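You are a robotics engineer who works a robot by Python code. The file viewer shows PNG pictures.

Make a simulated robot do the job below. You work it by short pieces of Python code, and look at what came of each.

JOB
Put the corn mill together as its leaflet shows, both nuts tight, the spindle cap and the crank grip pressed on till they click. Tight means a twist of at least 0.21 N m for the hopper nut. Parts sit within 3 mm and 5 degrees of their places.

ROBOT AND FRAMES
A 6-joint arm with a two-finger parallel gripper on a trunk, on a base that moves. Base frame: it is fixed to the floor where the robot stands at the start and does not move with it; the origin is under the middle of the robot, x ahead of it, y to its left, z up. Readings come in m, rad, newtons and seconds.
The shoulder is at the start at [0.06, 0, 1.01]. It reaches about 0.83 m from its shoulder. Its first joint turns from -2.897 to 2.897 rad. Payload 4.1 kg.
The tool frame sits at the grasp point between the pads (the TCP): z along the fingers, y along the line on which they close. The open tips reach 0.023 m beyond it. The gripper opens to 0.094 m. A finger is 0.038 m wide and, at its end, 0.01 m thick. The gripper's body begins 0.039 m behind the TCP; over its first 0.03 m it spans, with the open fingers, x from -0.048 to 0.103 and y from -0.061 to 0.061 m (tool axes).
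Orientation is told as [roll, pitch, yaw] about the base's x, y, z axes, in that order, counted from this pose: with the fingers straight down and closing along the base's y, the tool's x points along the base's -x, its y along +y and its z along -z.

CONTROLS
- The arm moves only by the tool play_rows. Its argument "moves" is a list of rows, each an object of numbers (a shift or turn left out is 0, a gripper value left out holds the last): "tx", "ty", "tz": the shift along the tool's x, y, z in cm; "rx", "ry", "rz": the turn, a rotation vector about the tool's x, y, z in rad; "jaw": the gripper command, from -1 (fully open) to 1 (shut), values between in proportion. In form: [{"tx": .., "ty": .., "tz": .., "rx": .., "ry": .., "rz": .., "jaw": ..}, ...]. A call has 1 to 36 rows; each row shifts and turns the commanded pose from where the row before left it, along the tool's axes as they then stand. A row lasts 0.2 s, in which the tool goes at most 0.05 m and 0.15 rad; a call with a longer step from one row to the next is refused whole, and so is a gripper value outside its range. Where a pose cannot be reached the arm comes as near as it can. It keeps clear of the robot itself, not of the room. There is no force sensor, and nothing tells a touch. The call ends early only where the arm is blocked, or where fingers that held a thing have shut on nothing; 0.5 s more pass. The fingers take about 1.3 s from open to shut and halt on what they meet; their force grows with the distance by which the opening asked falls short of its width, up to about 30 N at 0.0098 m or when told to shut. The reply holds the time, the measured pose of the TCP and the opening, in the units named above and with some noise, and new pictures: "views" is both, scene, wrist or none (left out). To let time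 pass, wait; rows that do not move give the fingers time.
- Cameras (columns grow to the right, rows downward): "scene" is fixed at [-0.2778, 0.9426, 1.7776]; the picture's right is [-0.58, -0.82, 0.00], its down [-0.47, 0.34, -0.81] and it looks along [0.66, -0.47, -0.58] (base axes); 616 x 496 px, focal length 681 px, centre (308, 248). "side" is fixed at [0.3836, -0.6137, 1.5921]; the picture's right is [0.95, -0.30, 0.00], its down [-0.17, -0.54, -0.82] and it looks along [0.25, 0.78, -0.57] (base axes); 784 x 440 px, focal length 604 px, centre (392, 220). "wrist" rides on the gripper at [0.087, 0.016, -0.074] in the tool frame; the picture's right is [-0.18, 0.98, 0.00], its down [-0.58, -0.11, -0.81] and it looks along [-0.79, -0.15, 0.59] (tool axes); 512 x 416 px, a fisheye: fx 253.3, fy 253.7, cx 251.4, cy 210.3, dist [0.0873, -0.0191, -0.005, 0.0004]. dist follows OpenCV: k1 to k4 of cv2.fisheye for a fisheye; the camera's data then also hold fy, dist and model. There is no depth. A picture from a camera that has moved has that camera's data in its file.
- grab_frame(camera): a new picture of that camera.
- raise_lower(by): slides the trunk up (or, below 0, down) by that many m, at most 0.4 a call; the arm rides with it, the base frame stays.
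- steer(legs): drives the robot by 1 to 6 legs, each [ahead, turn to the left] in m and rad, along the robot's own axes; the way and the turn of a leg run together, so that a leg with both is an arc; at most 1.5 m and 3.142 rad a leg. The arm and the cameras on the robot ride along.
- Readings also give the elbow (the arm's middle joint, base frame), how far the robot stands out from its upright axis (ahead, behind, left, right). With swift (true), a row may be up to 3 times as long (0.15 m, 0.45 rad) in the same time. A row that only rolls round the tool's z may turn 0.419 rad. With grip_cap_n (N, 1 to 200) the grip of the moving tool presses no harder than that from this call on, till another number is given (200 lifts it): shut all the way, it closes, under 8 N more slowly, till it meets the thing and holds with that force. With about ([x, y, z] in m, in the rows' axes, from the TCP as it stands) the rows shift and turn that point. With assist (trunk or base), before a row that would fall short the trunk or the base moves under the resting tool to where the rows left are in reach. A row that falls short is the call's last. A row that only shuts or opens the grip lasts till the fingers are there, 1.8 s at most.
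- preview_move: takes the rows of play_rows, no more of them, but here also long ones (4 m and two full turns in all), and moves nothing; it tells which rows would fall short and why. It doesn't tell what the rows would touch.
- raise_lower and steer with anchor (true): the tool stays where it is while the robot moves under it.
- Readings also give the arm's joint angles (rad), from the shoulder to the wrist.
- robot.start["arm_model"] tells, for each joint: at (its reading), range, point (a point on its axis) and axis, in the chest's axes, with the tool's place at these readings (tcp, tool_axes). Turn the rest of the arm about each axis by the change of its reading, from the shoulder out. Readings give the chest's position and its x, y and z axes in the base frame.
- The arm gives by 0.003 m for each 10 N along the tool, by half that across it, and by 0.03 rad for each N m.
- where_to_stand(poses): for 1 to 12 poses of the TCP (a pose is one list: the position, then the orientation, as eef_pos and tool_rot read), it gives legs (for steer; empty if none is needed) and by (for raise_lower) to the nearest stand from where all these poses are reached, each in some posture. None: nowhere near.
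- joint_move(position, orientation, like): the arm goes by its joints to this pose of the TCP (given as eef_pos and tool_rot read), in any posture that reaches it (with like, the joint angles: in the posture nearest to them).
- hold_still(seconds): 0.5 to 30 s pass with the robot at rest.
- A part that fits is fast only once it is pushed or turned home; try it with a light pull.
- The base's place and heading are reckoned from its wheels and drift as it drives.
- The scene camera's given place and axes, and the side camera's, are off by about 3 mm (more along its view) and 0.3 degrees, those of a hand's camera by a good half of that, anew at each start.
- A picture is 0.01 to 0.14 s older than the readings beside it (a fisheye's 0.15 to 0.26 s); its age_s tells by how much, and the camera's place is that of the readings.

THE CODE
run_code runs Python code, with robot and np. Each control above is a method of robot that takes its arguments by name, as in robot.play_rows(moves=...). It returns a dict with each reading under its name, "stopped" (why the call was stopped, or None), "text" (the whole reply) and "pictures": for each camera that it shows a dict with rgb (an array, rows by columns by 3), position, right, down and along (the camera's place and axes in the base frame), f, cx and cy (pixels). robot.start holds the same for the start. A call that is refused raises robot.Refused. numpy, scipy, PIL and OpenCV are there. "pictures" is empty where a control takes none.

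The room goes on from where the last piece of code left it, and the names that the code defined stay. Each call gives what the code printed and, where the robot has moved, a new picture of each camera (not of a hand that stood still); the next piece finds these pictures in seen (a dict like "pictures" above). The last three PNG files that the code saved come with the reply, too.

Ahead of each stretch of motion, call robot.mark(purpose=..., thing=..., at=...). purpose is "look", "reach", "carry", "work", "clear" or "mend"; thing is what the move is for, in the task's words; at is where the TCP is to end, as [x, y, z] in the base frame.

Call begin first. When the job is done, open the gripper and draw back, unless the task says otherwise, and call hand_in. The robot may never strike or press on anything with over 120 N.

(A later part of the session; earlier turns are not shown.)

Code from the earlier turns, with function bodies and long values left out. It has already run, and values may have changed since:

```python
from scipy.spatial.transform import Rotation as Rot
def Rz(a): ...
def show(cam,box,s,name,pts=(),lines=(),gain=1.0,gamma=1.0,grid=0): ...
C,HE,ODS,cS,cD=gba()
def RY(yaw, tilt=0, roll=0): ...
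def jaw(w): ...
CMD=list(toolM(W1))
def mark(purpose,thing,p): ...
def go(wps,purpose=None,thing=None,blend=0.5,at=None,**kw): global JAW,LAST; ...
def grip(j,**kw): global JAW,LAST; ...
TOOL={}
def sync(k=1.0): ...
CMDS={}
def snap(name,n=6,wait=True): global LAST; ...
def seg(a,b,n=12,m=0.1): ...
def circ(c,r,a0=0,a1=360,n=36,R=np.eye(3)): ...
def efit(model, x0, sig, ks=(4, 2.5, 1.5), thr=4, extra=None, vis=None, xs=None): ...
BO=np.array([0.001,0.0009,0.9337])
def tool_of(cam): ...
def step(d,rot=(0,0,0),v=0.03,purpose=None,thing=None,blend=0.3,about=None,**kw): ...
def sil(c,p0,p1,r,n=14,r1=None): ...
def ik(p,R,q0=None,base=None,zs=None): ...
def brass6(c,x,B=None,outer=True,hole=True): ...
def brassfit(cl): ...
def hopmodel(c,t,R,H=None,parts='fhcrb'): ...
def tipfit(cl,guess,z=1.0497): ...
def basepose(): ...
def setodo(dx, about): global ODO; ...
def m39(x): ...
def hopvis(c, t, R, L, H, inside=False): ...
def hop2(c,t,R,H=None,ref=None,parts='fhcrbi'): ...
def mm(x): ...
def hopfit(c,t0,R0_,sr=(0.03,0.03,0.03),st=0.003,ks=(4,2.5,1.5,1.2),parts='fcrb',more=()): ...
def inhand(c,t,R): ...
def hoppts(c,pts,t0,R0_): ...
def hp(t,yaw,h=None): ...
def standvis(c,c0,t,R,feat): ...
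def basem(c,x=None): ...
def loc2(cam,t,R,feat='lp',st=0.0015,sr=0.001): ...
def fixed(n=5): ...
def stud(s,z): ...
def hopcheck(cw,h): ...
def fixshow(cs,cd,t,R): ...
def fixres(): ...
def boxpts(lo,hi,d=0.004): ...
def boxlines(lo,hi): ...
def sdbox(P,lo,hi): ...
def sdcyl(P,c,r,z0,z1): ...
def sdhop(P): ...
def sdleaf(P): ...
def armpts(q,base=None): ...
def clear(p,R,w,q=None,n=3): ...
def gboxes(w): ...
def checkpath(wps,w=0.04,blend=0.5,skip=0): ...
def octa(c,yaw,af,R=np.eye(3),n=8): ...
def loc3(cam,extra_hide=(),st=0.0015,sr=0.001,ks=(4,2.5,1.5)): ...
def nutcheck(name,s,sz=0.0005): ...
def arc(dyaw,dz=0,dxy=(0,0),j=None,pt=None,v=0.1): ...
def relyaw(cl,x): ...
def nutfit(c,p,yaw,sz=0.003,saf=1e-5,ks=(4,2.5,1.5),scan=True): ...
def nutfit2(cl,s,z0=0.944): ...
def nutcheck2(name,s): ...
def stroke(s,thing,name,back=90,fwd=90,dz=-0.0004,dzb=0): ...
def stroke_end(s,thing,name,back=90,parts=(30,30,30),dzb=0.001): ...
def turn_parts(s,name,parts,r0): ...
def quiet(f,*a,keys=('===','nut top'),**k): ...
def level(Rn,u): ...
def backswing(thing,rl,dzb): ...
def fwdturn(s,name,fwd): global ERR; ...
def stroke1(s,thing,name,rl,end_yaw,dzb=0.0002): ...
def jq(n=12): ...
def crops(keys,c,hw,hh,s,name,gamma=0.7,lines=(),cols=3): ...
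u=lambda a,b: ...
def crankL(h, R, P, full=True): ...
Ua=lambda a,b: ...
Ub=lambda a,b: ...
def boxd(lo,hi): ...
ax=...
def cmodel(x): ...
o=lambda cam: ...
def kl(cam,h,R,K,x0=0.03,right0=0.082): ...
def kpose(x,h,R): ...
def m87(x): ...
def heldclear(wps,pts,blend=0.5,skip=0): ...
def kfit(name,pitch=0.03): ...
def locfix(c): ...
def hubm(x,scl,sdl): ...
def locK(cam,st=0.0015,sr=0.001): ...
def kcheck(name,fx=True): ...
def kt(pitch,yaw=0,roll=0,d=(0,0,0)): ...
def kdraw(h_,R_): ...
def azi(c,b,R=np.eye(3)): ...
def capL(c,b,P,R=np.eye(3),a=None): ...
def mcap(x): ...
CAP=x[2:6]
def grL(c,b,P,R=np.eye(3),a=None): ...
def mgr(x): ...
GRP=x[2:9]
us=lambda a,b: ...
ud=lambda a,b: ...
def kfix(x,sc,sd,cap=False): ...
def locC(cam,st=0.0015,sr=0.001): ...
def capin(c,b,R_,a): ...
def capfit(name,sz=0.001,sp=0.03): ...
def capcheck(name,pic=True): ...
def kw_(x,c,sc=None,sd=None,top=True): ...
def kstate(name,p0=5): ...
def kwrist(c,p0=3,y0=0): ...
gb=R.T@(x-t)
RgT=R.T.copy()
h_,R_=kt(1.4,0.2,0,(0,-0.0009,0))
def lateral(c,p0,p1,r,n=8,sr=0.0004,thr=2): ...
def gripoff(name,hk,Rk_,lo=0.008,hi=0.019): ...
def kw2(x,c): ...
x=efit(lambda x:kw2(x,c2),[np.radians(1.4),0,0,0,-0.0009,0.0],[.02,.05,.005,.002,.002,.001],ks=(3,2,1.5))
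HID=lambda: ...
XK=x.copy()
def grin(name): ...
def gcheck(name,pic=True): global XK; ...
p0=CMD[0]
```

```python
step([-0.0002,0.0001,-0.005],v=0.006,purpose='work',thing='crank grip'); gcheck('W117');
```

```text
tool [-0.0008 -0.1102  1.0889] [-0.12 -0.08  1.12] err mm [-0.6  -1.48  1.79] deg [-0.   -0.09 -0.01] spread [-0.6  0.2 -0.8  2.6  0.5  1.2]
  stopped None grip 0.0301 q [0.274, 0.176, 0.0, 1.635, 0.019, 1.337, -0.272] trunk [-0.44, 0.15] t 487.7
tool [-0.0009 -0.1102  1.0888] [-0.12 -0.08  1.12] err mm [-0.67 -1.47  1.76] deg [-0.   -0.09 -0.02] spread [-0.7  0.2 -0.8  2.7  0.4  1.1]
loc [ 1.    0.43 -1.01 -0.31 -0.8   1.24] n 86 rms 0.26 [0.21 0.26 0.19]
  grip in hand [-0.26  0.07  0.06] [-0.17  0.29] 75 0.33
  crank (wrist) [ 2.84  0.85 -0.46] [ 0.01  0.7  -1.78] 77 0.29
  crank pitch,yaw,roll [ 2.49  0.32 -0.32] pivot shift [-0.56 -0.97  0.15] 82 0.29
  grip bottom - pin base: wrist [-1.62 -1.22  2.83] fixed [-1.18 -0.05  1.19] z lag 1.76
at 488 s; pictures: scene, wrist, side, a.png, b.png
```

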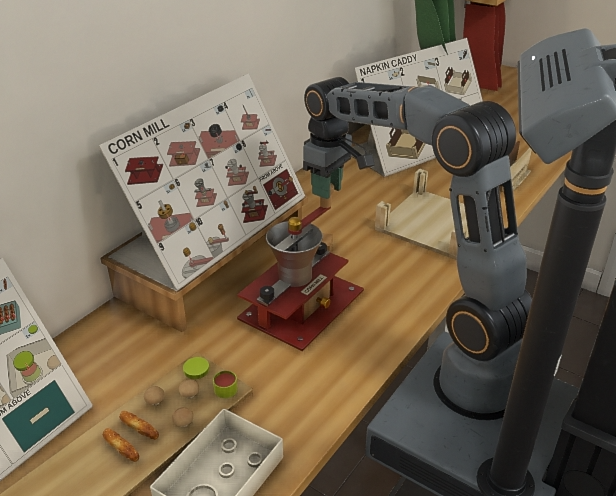

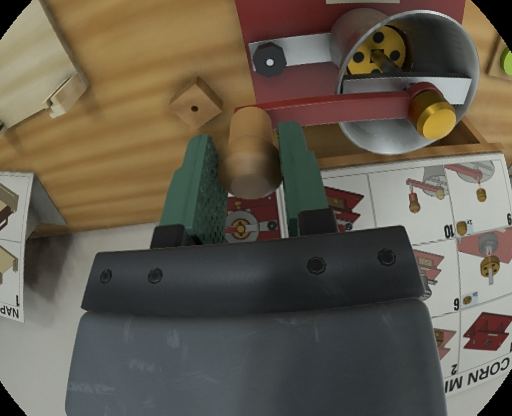

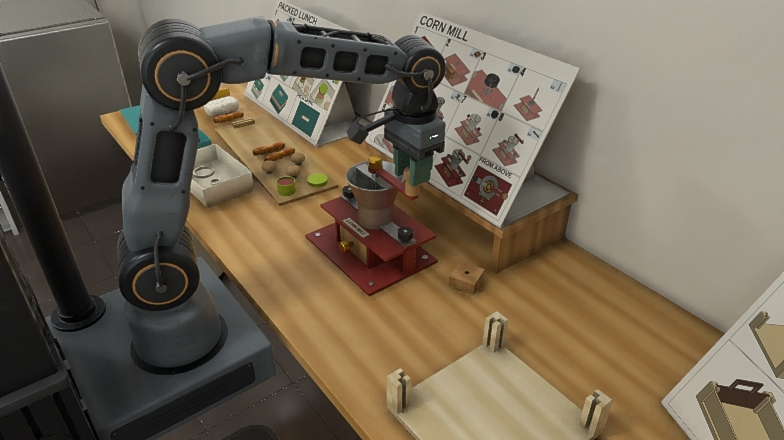

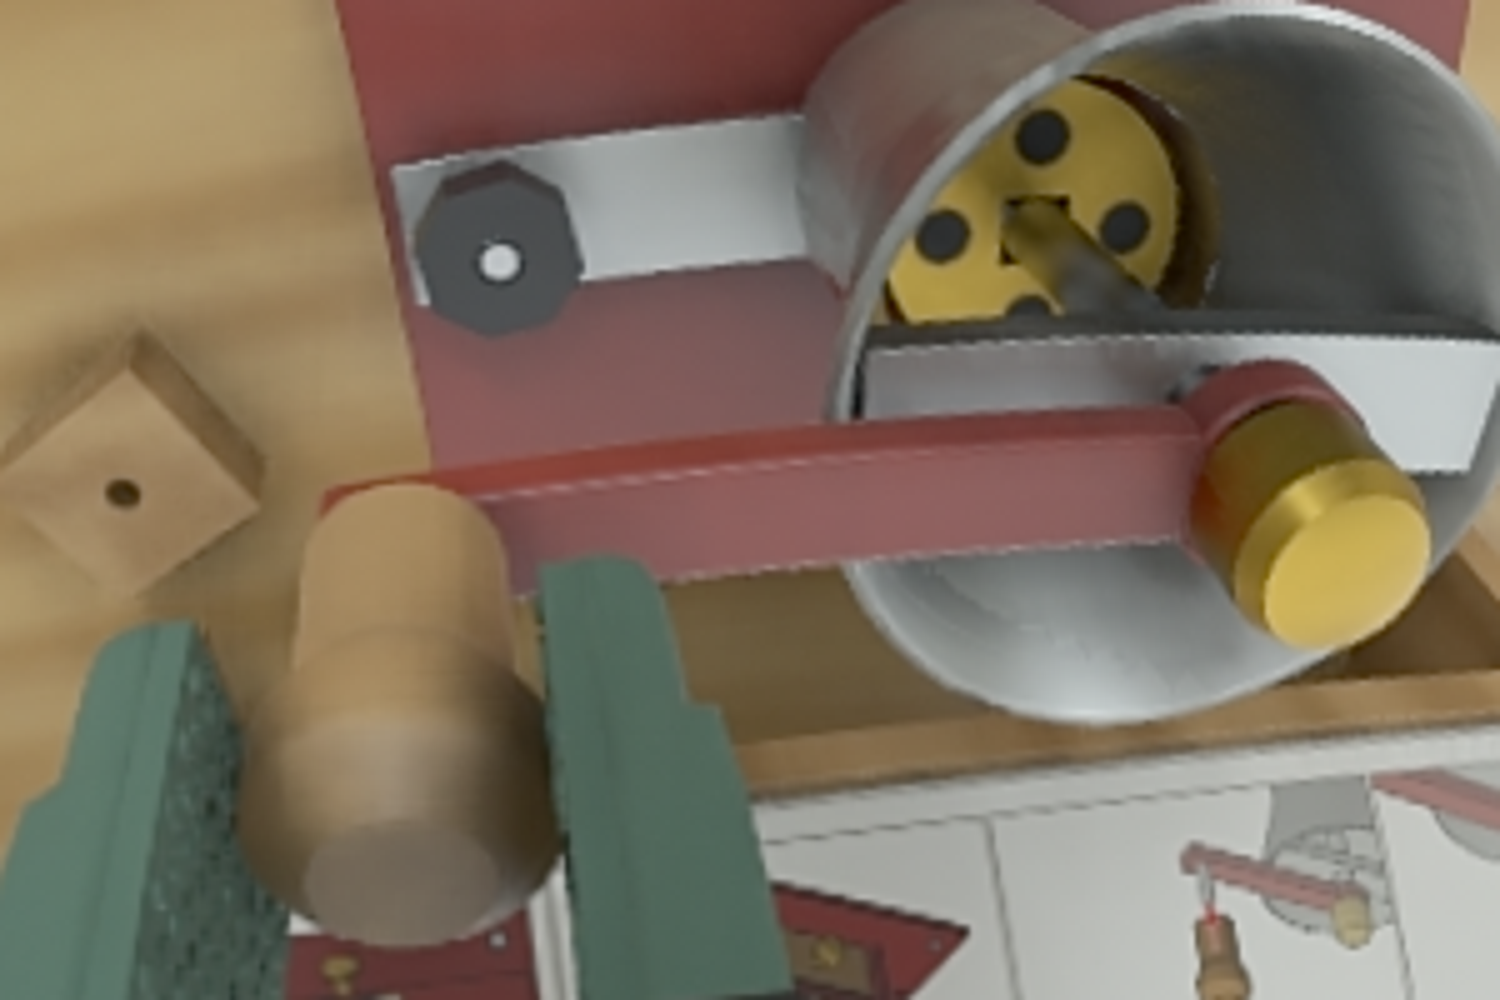

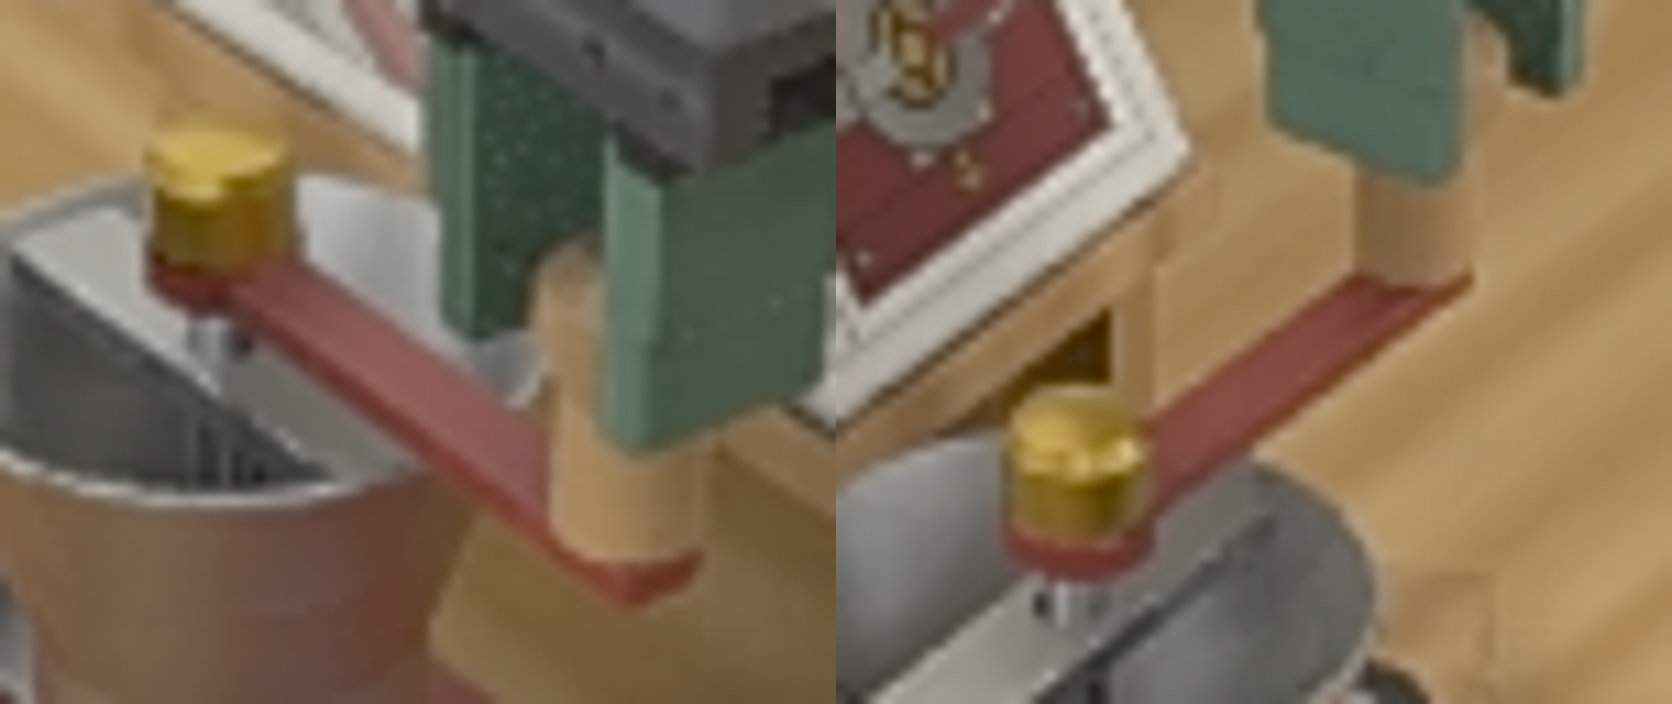

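```python
def gapfit(name,show_=False):
    sc,sd=C['S'+name],C['D'+name]; t,R=TOOL[name]; b0=t+R@gb if GB0 is None else GB0
    def m(x):
        h_,R_=kt(np.degrees(x[0]),np.degrees(x[1]),-0.3,x[2:5]); T=lambda *p:h_+R_@np.array(p); w=0.0079; o=[]
        for c in (sc,sd):
            o+=[(c,seg(T(0.03,w,0),T(0.075,w,0),12,0)),(c,seg(T(0.02,-w,-0.008),T(0.115,-w,-0.008),22,0))]
            a=azi(c,h_,R_); o+=[(c,circ(T(0,0,-0.008),0.0141,a-80,a+(70 if c is sc else -15),10,R_))]
            b=T(0.1093,0,x[5]); a=azi(c,b0,Rz(-np.pi/2)); o+=[(c,circ(b,GRP[0],a-45,a+45,14,R_))]
        o+=[(sd,seg(T(0.118,-w,-0.008),T(0.118,w,-0.008),6))]
        a=azi(sd,ax(1.04)); o+=[(sd,circ(np.r_[x[6]+0.0005,0.0,1.0375+CAP[3]+x[7]],CAP[2],a+100,a+260,12))]
        return o
    p0=np.arcsin((1.0375-b0[2]+0.001)/0.103)
    x=efit(m,[p0,0,-0.0006,-0.0009,0.0002,0.001,0,0],[.05,.05,.0004,.0004,.001,.003,.001,.002],ks=(2,1.5,1.2)); print('  ',name,'pitch',np.degrees(x[0]).round(2),'yaw',np.degrees(x[1]).round(2),'hub',(x[2:5]*1000).round(2),'GAP',round(x[5]*1000,2),'cap dz',round(x[7]*1000,2),efit.info['n'],round(efit.info['rms'],2),'lag',round((t[2]-CMDS[name][0][2])*1000,2))
    if show_: 
        crops([sd],np.r_[0,-0.055,1.04],38,32,14,'c.png',0.7,cols=1,lines=[l for c,l in m(x) if c is sd])
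    return x
GB0=None
gapfit('W116'); gapfit('W117')
step([0.0,0.0,-0.0025],(0.6,0,0),v=0.006,about=CMD[1]@gb); gcheck('W118'); gapfit('W118',True);
```

```text
W116 pitch 1.88 yaw 0.81 hub [-0.7  -1.1   0.19] GAP 5.19 cap dz -3.27 133 0.26 lag 1.88
   W117 pitch 2.48 yaw 0.47 hub [-0.63 -0.79  0.2 ] GAP 0.77 cap dz -3.23 125 0.26 lag 1.76
tool [-0.0008 -0.1112  1.0867] [-0.13 -0.08  1.85] err mm [-0.53 -1.91  2.1 ] deg [ 0.13 -0.09 -0.03] spread [-1.1  1.7  0.9  1.6  0.7  0.5]
  stopped None grip 0.0301 q [0.281, 0.178, 0.0, 1.641, 0.031, 1.333, -0.281] trunk [-0.44, 0.15] t 489.0
tool [-0.0006 -0.111   1.087 ] [-0.12 -0.03  1.85] err mm [-0.4  -1.73  2.4 ] deg [ 0.12 -0.14 -0.02] spread [-1.2  1.6  0.9  1.5  0.4  0.1]
loc [ 0.67  0.89 -1.44 -0.19 -1.1   1.48] n 89 rms 0.28 [0.21 0.26 0.19]
  grip in hand [-0.22  0.07  0.  ] [-0.13  0.3 ] 76 0.35
  crank (wrist) [ 6.49  1.41 -0.59] [ 0.49  2.02 -1.95] 79 0.27
  crank pitch,yaw,roll [ 5.69  0.12 -0.34] pivot shift [ 0.01 -0.31  0.33] 85 0.3
  grip bottom - pin base: wrist [-3.15 -2.25  7.38] fixed [-1.13 -0.84  4.99] z lag 2.4
   W118 pitch 5.5 yaw 0.19 hub [-0.35 -0.33  0.5 ] GAP 3.95 cap dz -2.8 127 0.29 lag 2.4
at 490 s; pictures: scene, wrist, side, a.png, b.png, c.png
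```

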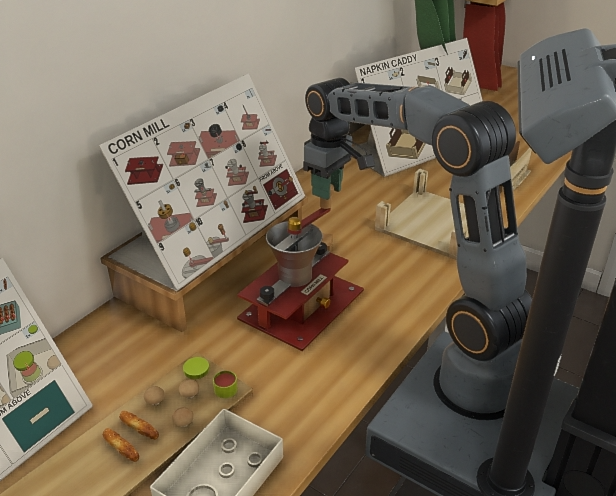

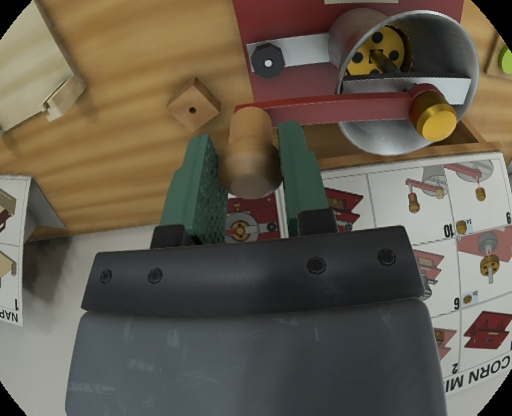

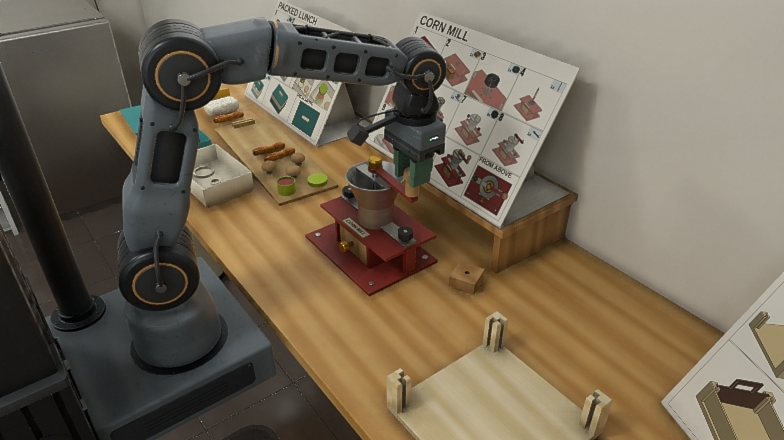

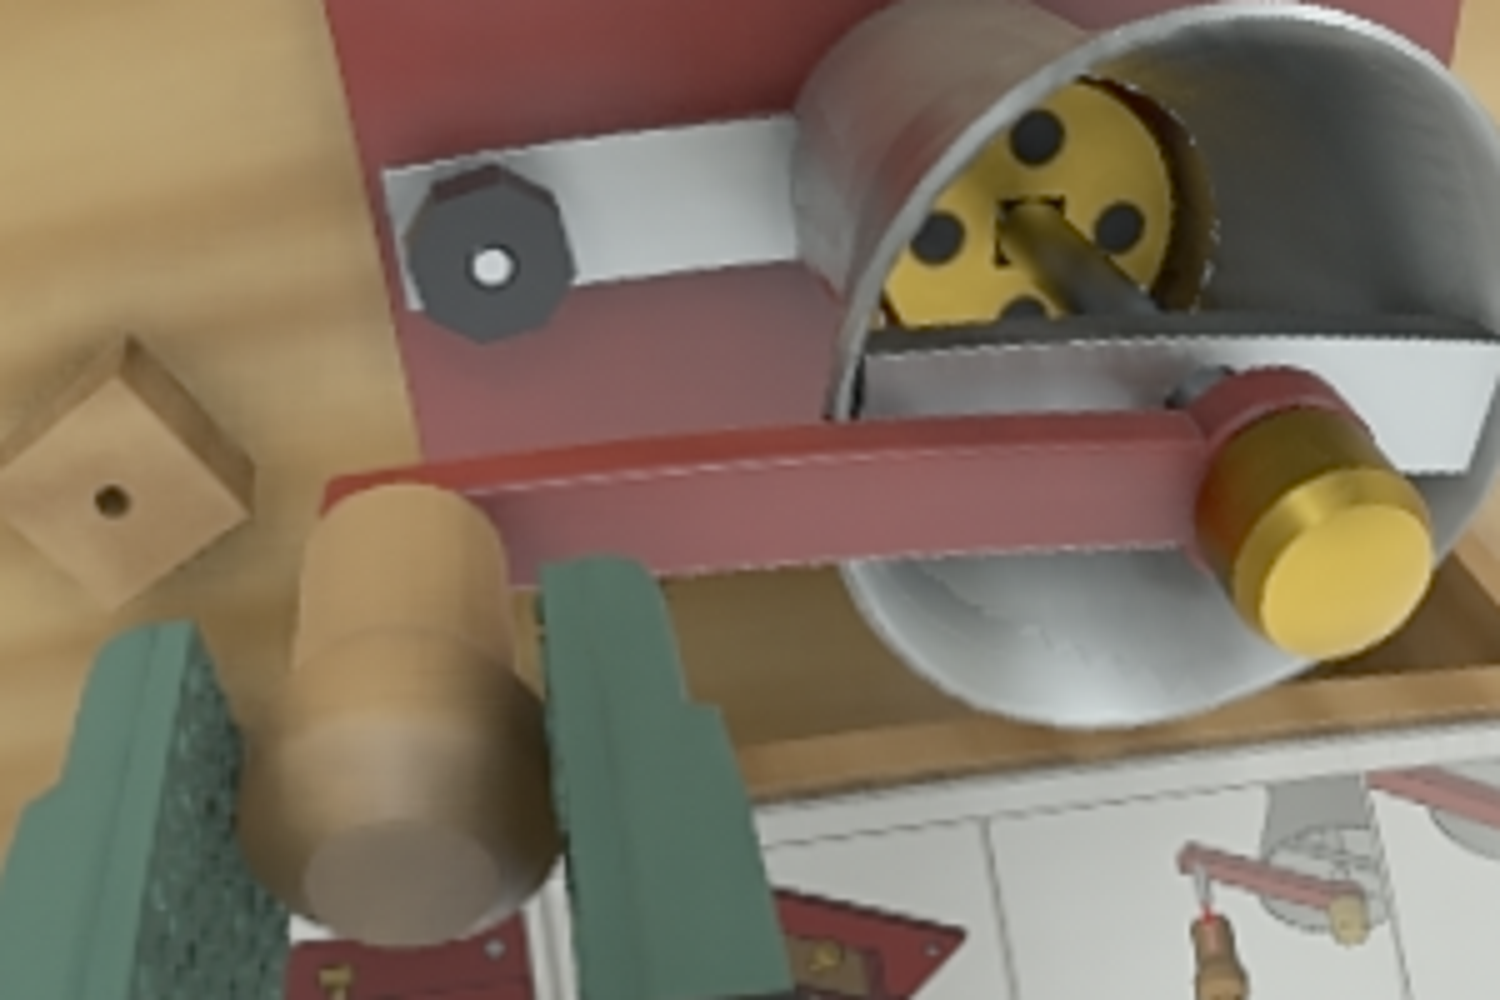

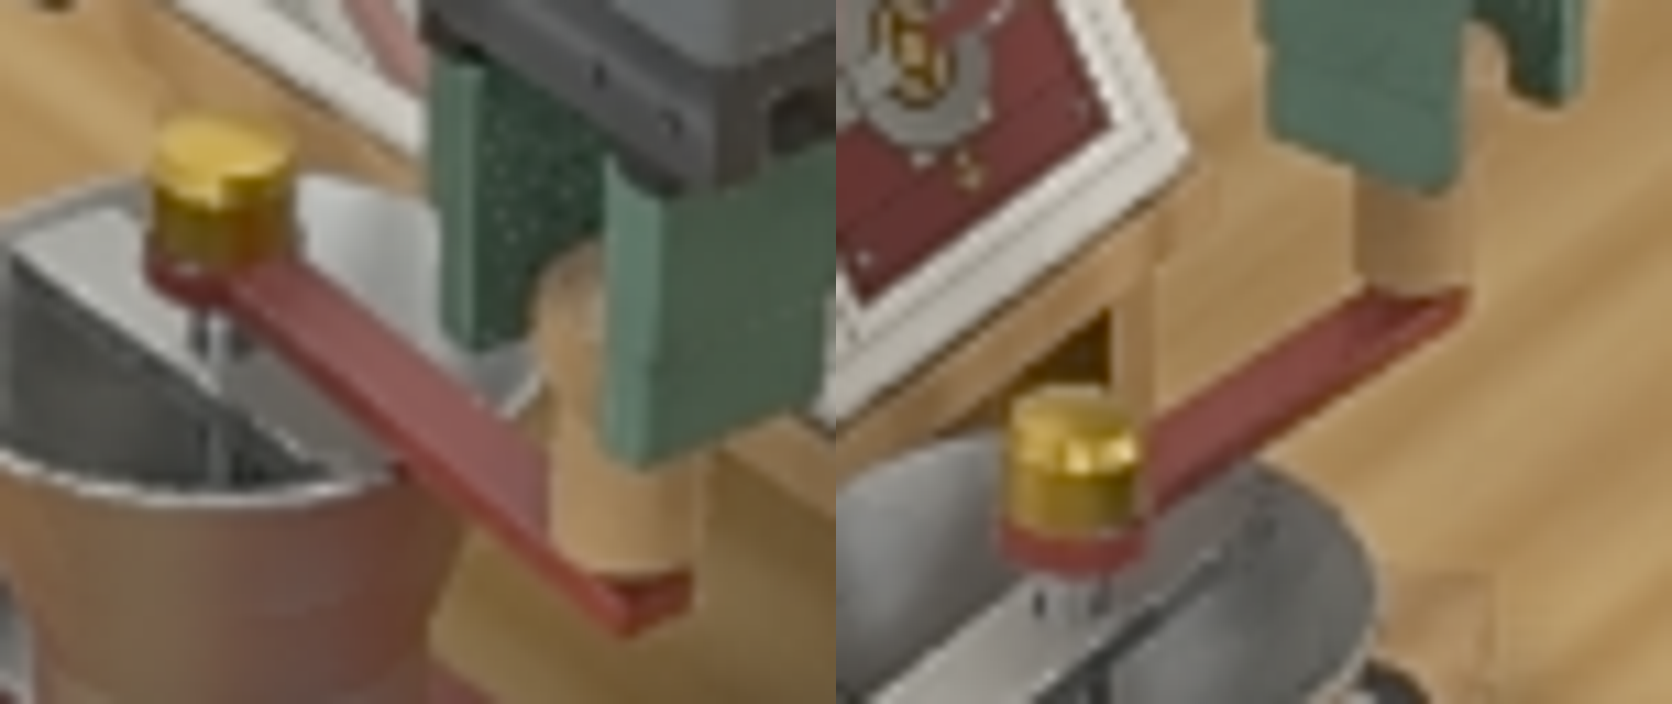

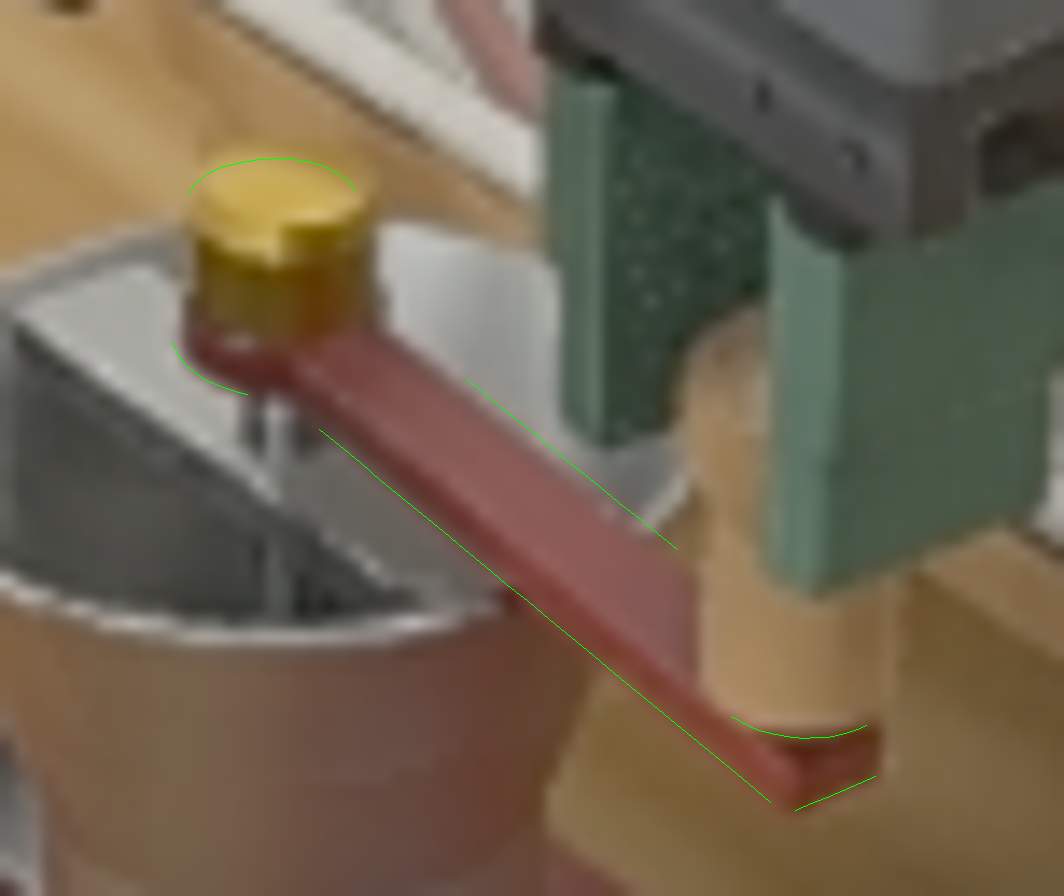

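```python
def RH(az,side=1,el=0):
    # fingers point along azimuth az (deg) and el deg downward; closing axis about vertical
    z=np.array([np.cos(np.radians(az))*np.cos(np.radians(el)),np.sin(np.radians(az))*np.cos(np.radians(el)),-np.sin(np.radians(el))]); x=side*np.array([np.sin(np.radians(az)),-np.cos(np.radians(az)),0]); return np.c_[x,np.cross(z,x),z]
cP=np.array([0.001,-0.11,1.057])
for side in (1,-1):
  for az in (0,20,45,60,90):
    Rn=RH(az,side); p=cP-Rn@[0,0,0.008]; best=None
    for q0 in ([0.6,0.5,0,2,1.5,1.2,-1.0],[0.6,0.5,0,2,1.5,1.2,2.0],[0.4,0.2,0,2.2,-0.4,-1.0,1.5],[0.4,0.2,0,2.2,-0.4,-1.0,-1.5]):
        q,e=ik(p,Rn,q0)
        if e<1e-3: print(side,az,q,[c for c in clear(p,Rn,0.08,q,5) if c[0]!='crank'][:3])
mark('mend','crank grip',CMD[0]); grip(jaw(0.05)); cw=snap('W119',6); sc,sd=fixed(8); C['SW119']=sc; C['DW119']=sd
crops([sd,sc],np.r_[0,-0.055,1.035],38,34,11,'b.png',0.7,cols=2)
```

```text
1 0 [ 0.46  0.01  0.    2.57 -0.52 -1.07 -1.3 ] [('hop', 32.8), ('spindle', 74.3), ('feet', 79.0)]
1 0 [0.46 0.01 0.   2.57 2.62 1.07 1.84] [('hop', 32.8), ('spindle', 74.3), ('feet', 79.0)]
1 0 [ 0.46  0.01  0.    2.57 -0.52 -1.07 -1.3 ] [('hop', 32.8), ('spindle', 74.3), ('feet', 79.0)]
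1 0 [ 0.46  0.01  0.    2.57 -0.52 -1.07 -1.3 ] [('hop', 32.8), ('spindle', 74.3), ('feet', 79.0)]
1 20 [0.64 0.12 0.   2.42 2.08 1.25 2.08] [('hop', 30.1), ('feet', 79.0), ('spindle', 79.5)]
1 20 [ 0.64  0.12  0.    2.42 -1.06 -1.25 -1.06] [('hop', 30.1), ('feet', 79.0), ('spindle', 79.5)]
1 20 [ 0.64  0.12  0.    2.42 -1.06 -1.25 -1.06] [('hop', 30.1), ('feet', 79.0), ('spindle', 79.5)]
1 45 [0.71 0.31 0.   2.16 1.63 1.52 2.25] [('hop', 28.9), ('spindle', 78.6), ('feet', 79.0)]
1 45 [ 0.71  0.31  0.    2.16 -1.51 -1.52 -0.9 ] [('hop', 28.9), ('spindle', 78.6), ('feet', 79.0)]
1 45 [ 0.71  0.31  0.    2.16 -1.51 -1.52 -0.9 ] [('hop', 28.9), ('spindle', 78.6), ('feet', 79.0)]
1 60 [0.71 0.43 0.   1.97 1.44 1.69 2.31] [('hop', 30.9), ('feet', 79.0), ('spindle', 80.3)]
1 60 [ 0.71  0.43  0.    1.97 -1.7  -1.69 -0.83] [('hop', 30.9), ('feet', 79.0), ('spindle', 80.3)]
1 60 [ 0.71  0.43  0.    1.97 -1.7  -1.69 -0.83] [('hop', 30.9), ('feet', 79.0), ('spindle', 80.3)]
-1 0 [ 0.46  0.01  0.    2.57  2.62  1.07 -1.3 ] [('hop', 33.5), ('spindle', 62.4), ('feet', 79.0)]
-1 0 [ 0.46  0.01  0.    2.57  2.62  1.07 -1.3 ] [('hop', 33.5), ('spindle', 62.4), ('feet', 79.0)]
-1 0 [ 0.46  0.01  0.    2.57 -0.52 -1.07  1.84] [('hop', 33.5), ('spindle', 62.4), ('feet', 79.0)]
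-1 20 [ 0.64  0.12  0.    2.43  2.08  1.25 -1.06] [('hop', 30.1), ('feet', 79.0), ('spindle', 79.5)]
-1 20 [ 0.64  0.12  0.    2.43  2.08  1.25 -1.06] [('hop', 30.1), ('feet', 79.0), ('spindle', 79.5)]
-1 20 [ 0.63  0.12  0.    2.43 -1.06 -1.25  2.08] [('hop', 30.1), ('feet', 79.0), ('spindle', 79.5)]
-1 45 [ 0.71  0.31  0.    2.16  1.63  1.52 -0.9 ] [('hop', 28.9), ('spindle', 78.6), ('feet', 79.0)]
-1 45 [ 0.71  0.31  0.    2.16  1.63  1.52 -0.9 ] [('hop', 28.9), ('spindle', 78.6), ('feet', 79.0)]
-1 45 [ 0.71  0.31  0.    2.16 -1.51 -1.52  2.25] [('hop', 28.9), ('spindle', 78.6), ('feet', 79.0)]
-1 60 [ 0.71  0.43  0.    1.97  1.44  1.69 -0.83] [('hop', 30.9), ('feet', 79.0), ('spindle', 80.3)]
-1 60 [ 0.71  0.43  0.    1.97  1.44  1.69 -0.83] [('hop', 30.9), ('feet', 79.0), ('spindle', 80.3)]
-1 60 [ 0.71  0.42  0.    1.97 -1.7  -1.69  2.31] [('hop', 30.9), ('feet', 79.0), ('spindle', 80.3)]
tool [-0.0006 -0.1109  1.0869] [-0.13 -0.06  1.89] err mm [-0.43 -1.6   2.34] deg [ 0.16 -0.11 -0.03] spread [-1.1  1.7  1.   1.6  0.8  0.3]
  stopped None grip 0.0505 q [0.281, 0.178, 0.0, 1.641, 0.033, 1.333, -0.281] trunk [-0.44, 0.15] t 490.5
tool [-0.0006 -0.1109  1.0869] [-0.13 -0.02  1.89] err mm [-0.43 -1.6   2.34] deg [ 0.16 -0.15 -0.03] spread [-1.1  1.7  1.   1.6  0.8  0.3]
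at 491 s; pictures: scene, wrist, side, b.png
```

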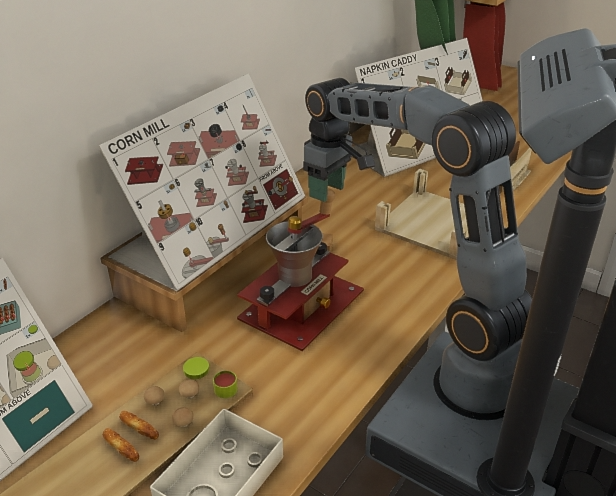

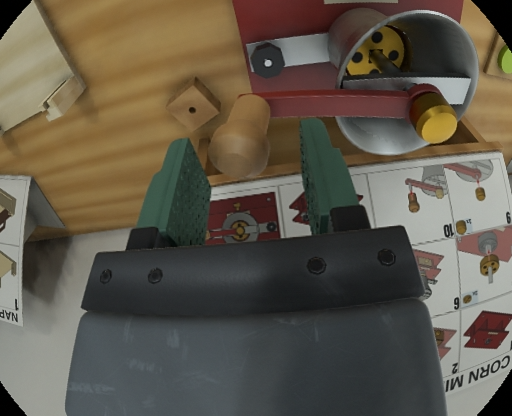

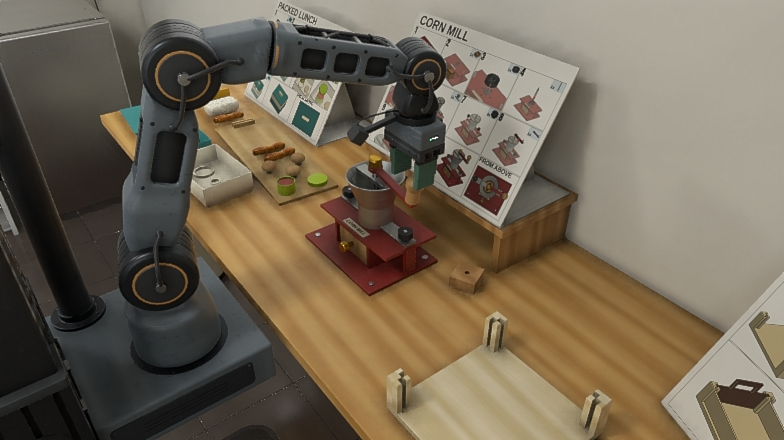

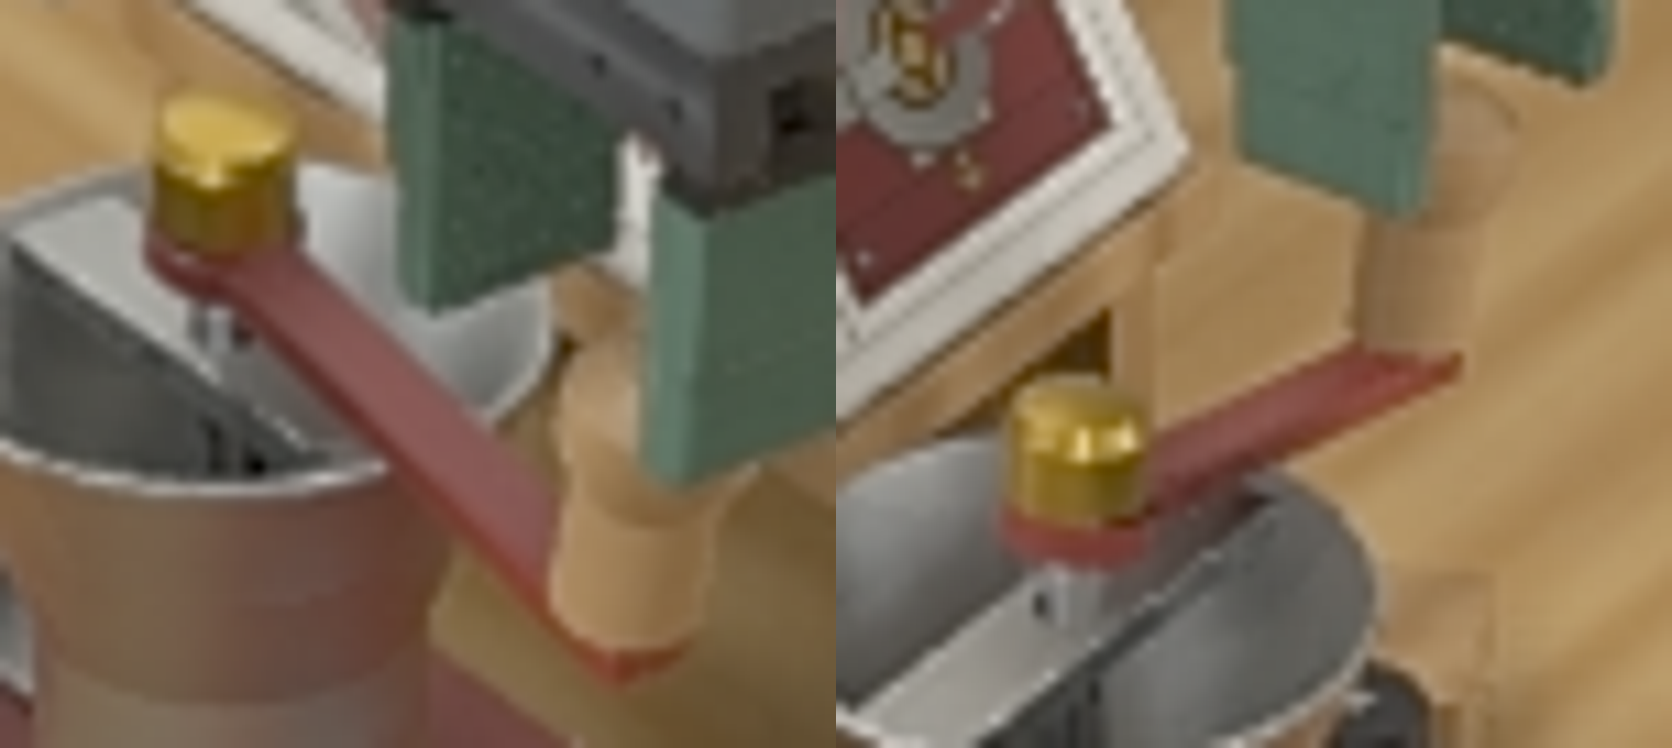

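```python
h_,R_=kt(13); GB0=h_+R_@[0.1093,0,0]; gapfit('W119')
def capworld(c,b0,sz=0.002):
    a=azi(c,b0); f=lambda x:capin(c,x,np.eye(3),a)+sil(c,x+[0,0,0.003],x+[0,0,0.011],CAP[0],4)
    x=efit(f,b0,[.002,.002,sz],ks=(4,2.5,1.5)); print('  cap',((x[:2]-BO[:2])*1000).round(2),round(x[2]*1000,2),efit.info['n'],round(efit.info['rms'],2),(efit.info['sd']*1000).round(2)); return x
for k in ('W116','W117','W118','W119'):
    c2=loc3(C[k],HID()); capworld(c2,ax(1.0365+(0.004 if k=='W119' else 0)))
sync(1.0); p0=CMD[0]; Rg=RY(0); pK=np.r_[BO[:2]+[0,-0.0008],1.0415+0.0265]-Rg@[0,-0.0004,0]
WP=[(p0+[0,0,0.018],Rg,0.07,jaw(0.044)),(np.r_[pK[0],pK[1]-0.015,p0[2]+0.018],None,0.14),(pK+[0,0,0.028],None,0.08),(pK+[0,0,0.006],None,0.05)]
checkpath(WP,0.044,0.4)
go(WP,'mend','spindle cap',blend=0.4,at=pK)
cw=snap('W120',6); cl,_=locC(cw); bc=capworld(cl,ax(1.0405)); t,R=tool_of(cl); print('cap bottom in tool',R.T@(bc-t))
show(cl,(70,70,350,220),5,'a.png',gamma=0.7,lines=[l for _,l in capin(cl,bc,np.eye(3),azi(cl,bc))])
```

```text
W119 pitch 11.95 yaw 0.08 hub [-0.34 -0.57  0.4 ] GAP 0.73 cap dz -0.85 121 0.28 lag 2.34
loc [ 0.47  0.41 -0.74 -0.26 -1.1   1.16] n 84 rms 0.27 [0.22 0.26 0.2 ]
  cap [-1.36 -1.78] 1037.82 71 0.33 [0.31 0.34 0.45]
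loc [ 1.    0.43 -1.01 -0.31 -0.8   1.24] n 86 rms 0.26 [0.21 0.26 0.19]
  cap [-1.45 -2.01] 1038.14 70 0.31 [0.28 0.31 0.37]
loc [ 0.67  0.89 -1.44 -0.19 -1.1   1.48] n 89 rms 0.28 [0.21 0.26 0.19]
  cap [-2.16 -3.42] 1039.66 69 0.38 [0.26 0.34 0.38]
loc [ 0.83  0.86 -1.27 -0.24 -0.84  1.36] n 85 rms 0.27 [0.21 0.25 0.19]
  cap [-1.27 -2.39] 1040.39 56 0.34 [0.27 0.3  0.35]
11 rows; q [ 0.    0.13  0.    1.73 -0.    1.27  0.  ] 0.0 [('crank', (11.0, 10)), ('spindle', (13.5, 10)), ('hop', (15.6, 10))]
tool [0.0011 0.0015 1.0732] [-0.12 -0.02 -0.13] err mm [ 0.13  1.03 -0.84] deg [-0.13  0.02 -0.12] spread [-1.6 -0.4  0.4  2.2 -0.4  0.8]
  stopped None grip 0.0443 q [0.0, 0.14, 0.0, 1.728, -0.003, 1.274, 0.009] trunk [-0.44, 0.15] t 493.7
tool [0.0011 0.0018 1.0732] [-0.08 -0.02 -0.13] err mm [ 0.12  1.31 -0.83] deg [-0.13  0.02 -0.08] spread [-1.6 -0.4  0.4  1.9  0.3  0.8]
  locC [ 1.31 -0.2  -1.26 -0.16  0.24  0.55] n 105 rms 0.31 [0.13 0.14 0.15]
  cap [ 0.25 -1.68] 1038.72 49 0.37 [0.25 0.1  0.29]
cap bottom in tool [ 0.0011 -0.0023  0.0332]
at 494 s; pictures: scene, wrist, side, a.png
```

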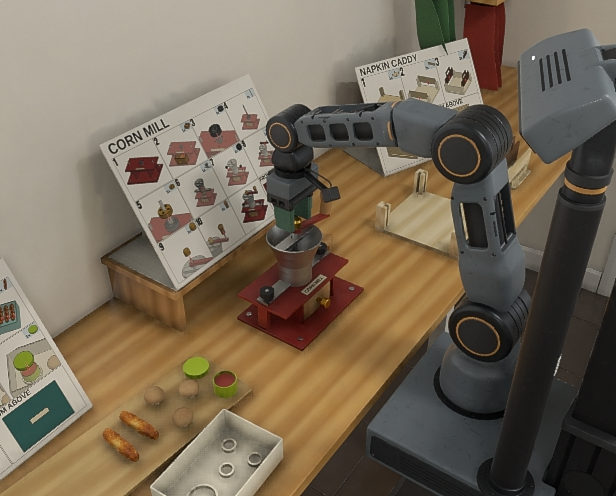

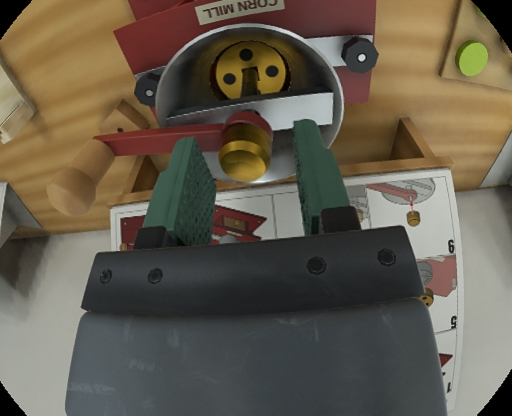

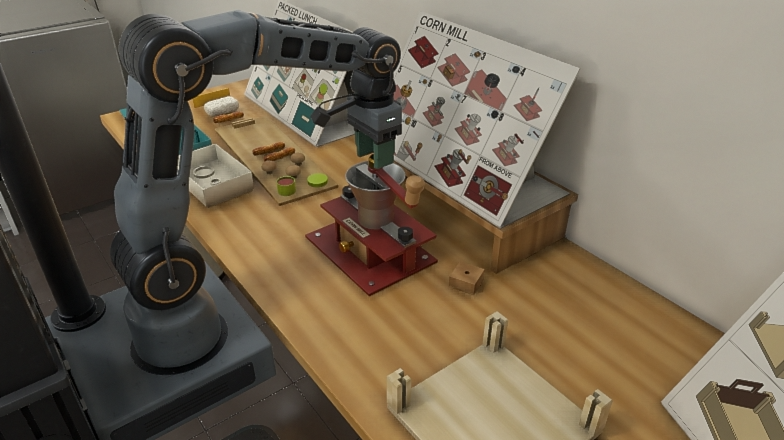

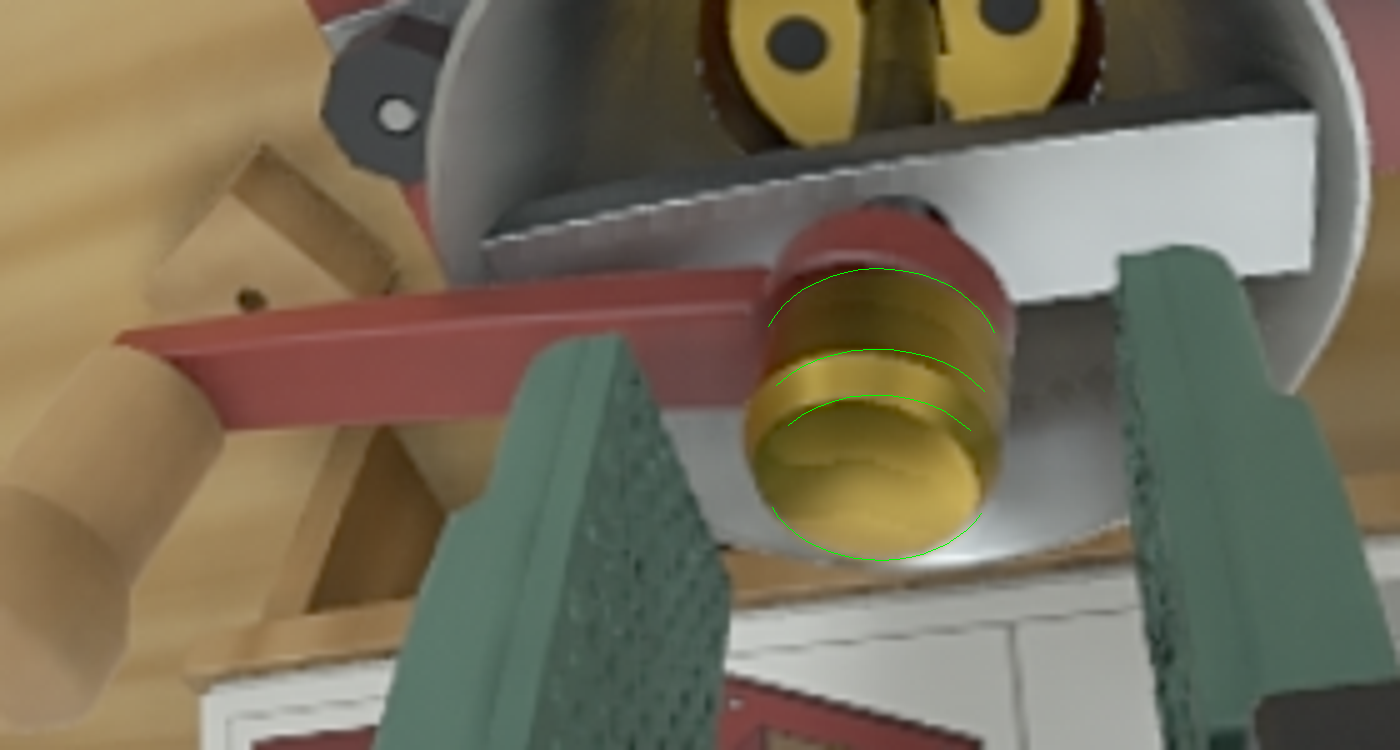

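```python
step([-0.0006,-0.0012,-0.0065],v=0.02); grip(1)
step([0,0.0003,0.0045],v=0.012)
cw=snap('W121',6); cl,_=locC(cw); t,R=tool_of(cl); RcT=R.T.copy(); cb=np.array([0.0,-0.0004,0.0265]); x=capfit('W121',0.003,0.05); cb=cb+x[:3]; x=capfit('W121',0.003,0.05); cb=cb+x[:3]; TIPxy=BO[:2]+[0.0004,0]
print('cap',(t+R@cb-np.r_[TIPxy,0])*1000,cb); sc,sd=fixed(8); C['SW121']=sc; C['DW121']=sd; gapfit('W121')
show(cl,(40,70,340,230),5,'a.png',gamma=0.7)
```

```text
tool [0.0009 0.0007 1.0672] [-0.14 -0.05 -0.15] err mm [ 0.53  1.38 -0.26] deg [-0.15  0.05 -0.14] spread [-1.6 -0.6 -0.   1.4 -0.5  0.6]
  stopped None grip 0.0443 q [0.002, 0.141, 0.0, 1.745, -0.003, 1.255, 0.007] trunk [-0.44, 0.15] t 495.2
tool [0.0004 0.0007 1.0678] [-0.13 -0.03 -0.11] err mm [0.   1.43 0.32] deg [-0.11  0.03 -0.13] spread [-0.5  0.3 -0.9  2.2 -0.4  0.2]
  stopped None grip 0.0259 q [0.002, 0.141, 0.0, 1.744, -0.003, 1.257, 0.007] trunk [-0.44, 0.15] t 496.2
tool [ 0.0013 -0.0004  1.0716] [-0.1  -0.04 -0.14] err mm [ 0.91 -0.   -0.4 ] deg [-0.14  0.04 -0.1 ] spread [-0.4  1.3 -1.1  1.5  0.7 -0.1]
  stopped None grip 0.0254 q [0.003, 0.141, 0.0, 1.733, -0.003, 1.269, 0.005] trunk [-0.44, 0.15] t 497.1
tool [ 0.0015 -0.0005  1.0715] [-0.1  -0.03 -0.14] err mm [ 1.06 -0.05 -0.48] deg [-0.14  0.03 -0.1 ] spread [-0.5  1.4 -1.1  1.4  0.7 -0. ]
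  locC [ 0.78  0.19 -1.48 -0.2   0.28  0.28] n 109 rms 0.31 [0.13 0.14 0.14]
  cap in hand [ 1.23 -0.2  -0.64] pitch -0.64 54 0.34 [0.34 0.1  0.37 6.25]
  cap in hand [ 0.54  0.05 -0.52] pitch -0.39 53 0.33 [0.33 0.1  0.36 6.12]
cap [  -0.96     -1.7692 1044.6721] [ 0.0018 -0.0005  0.0253]
   W121 pitch 12.19 yaw -0.16 hub [-0.35 -0.56  0.76] GAP 0.85 cap dz -0.88 114 0.26 lag -0.48
at 498 s; pictures: scene, wrist, side, a.png
```

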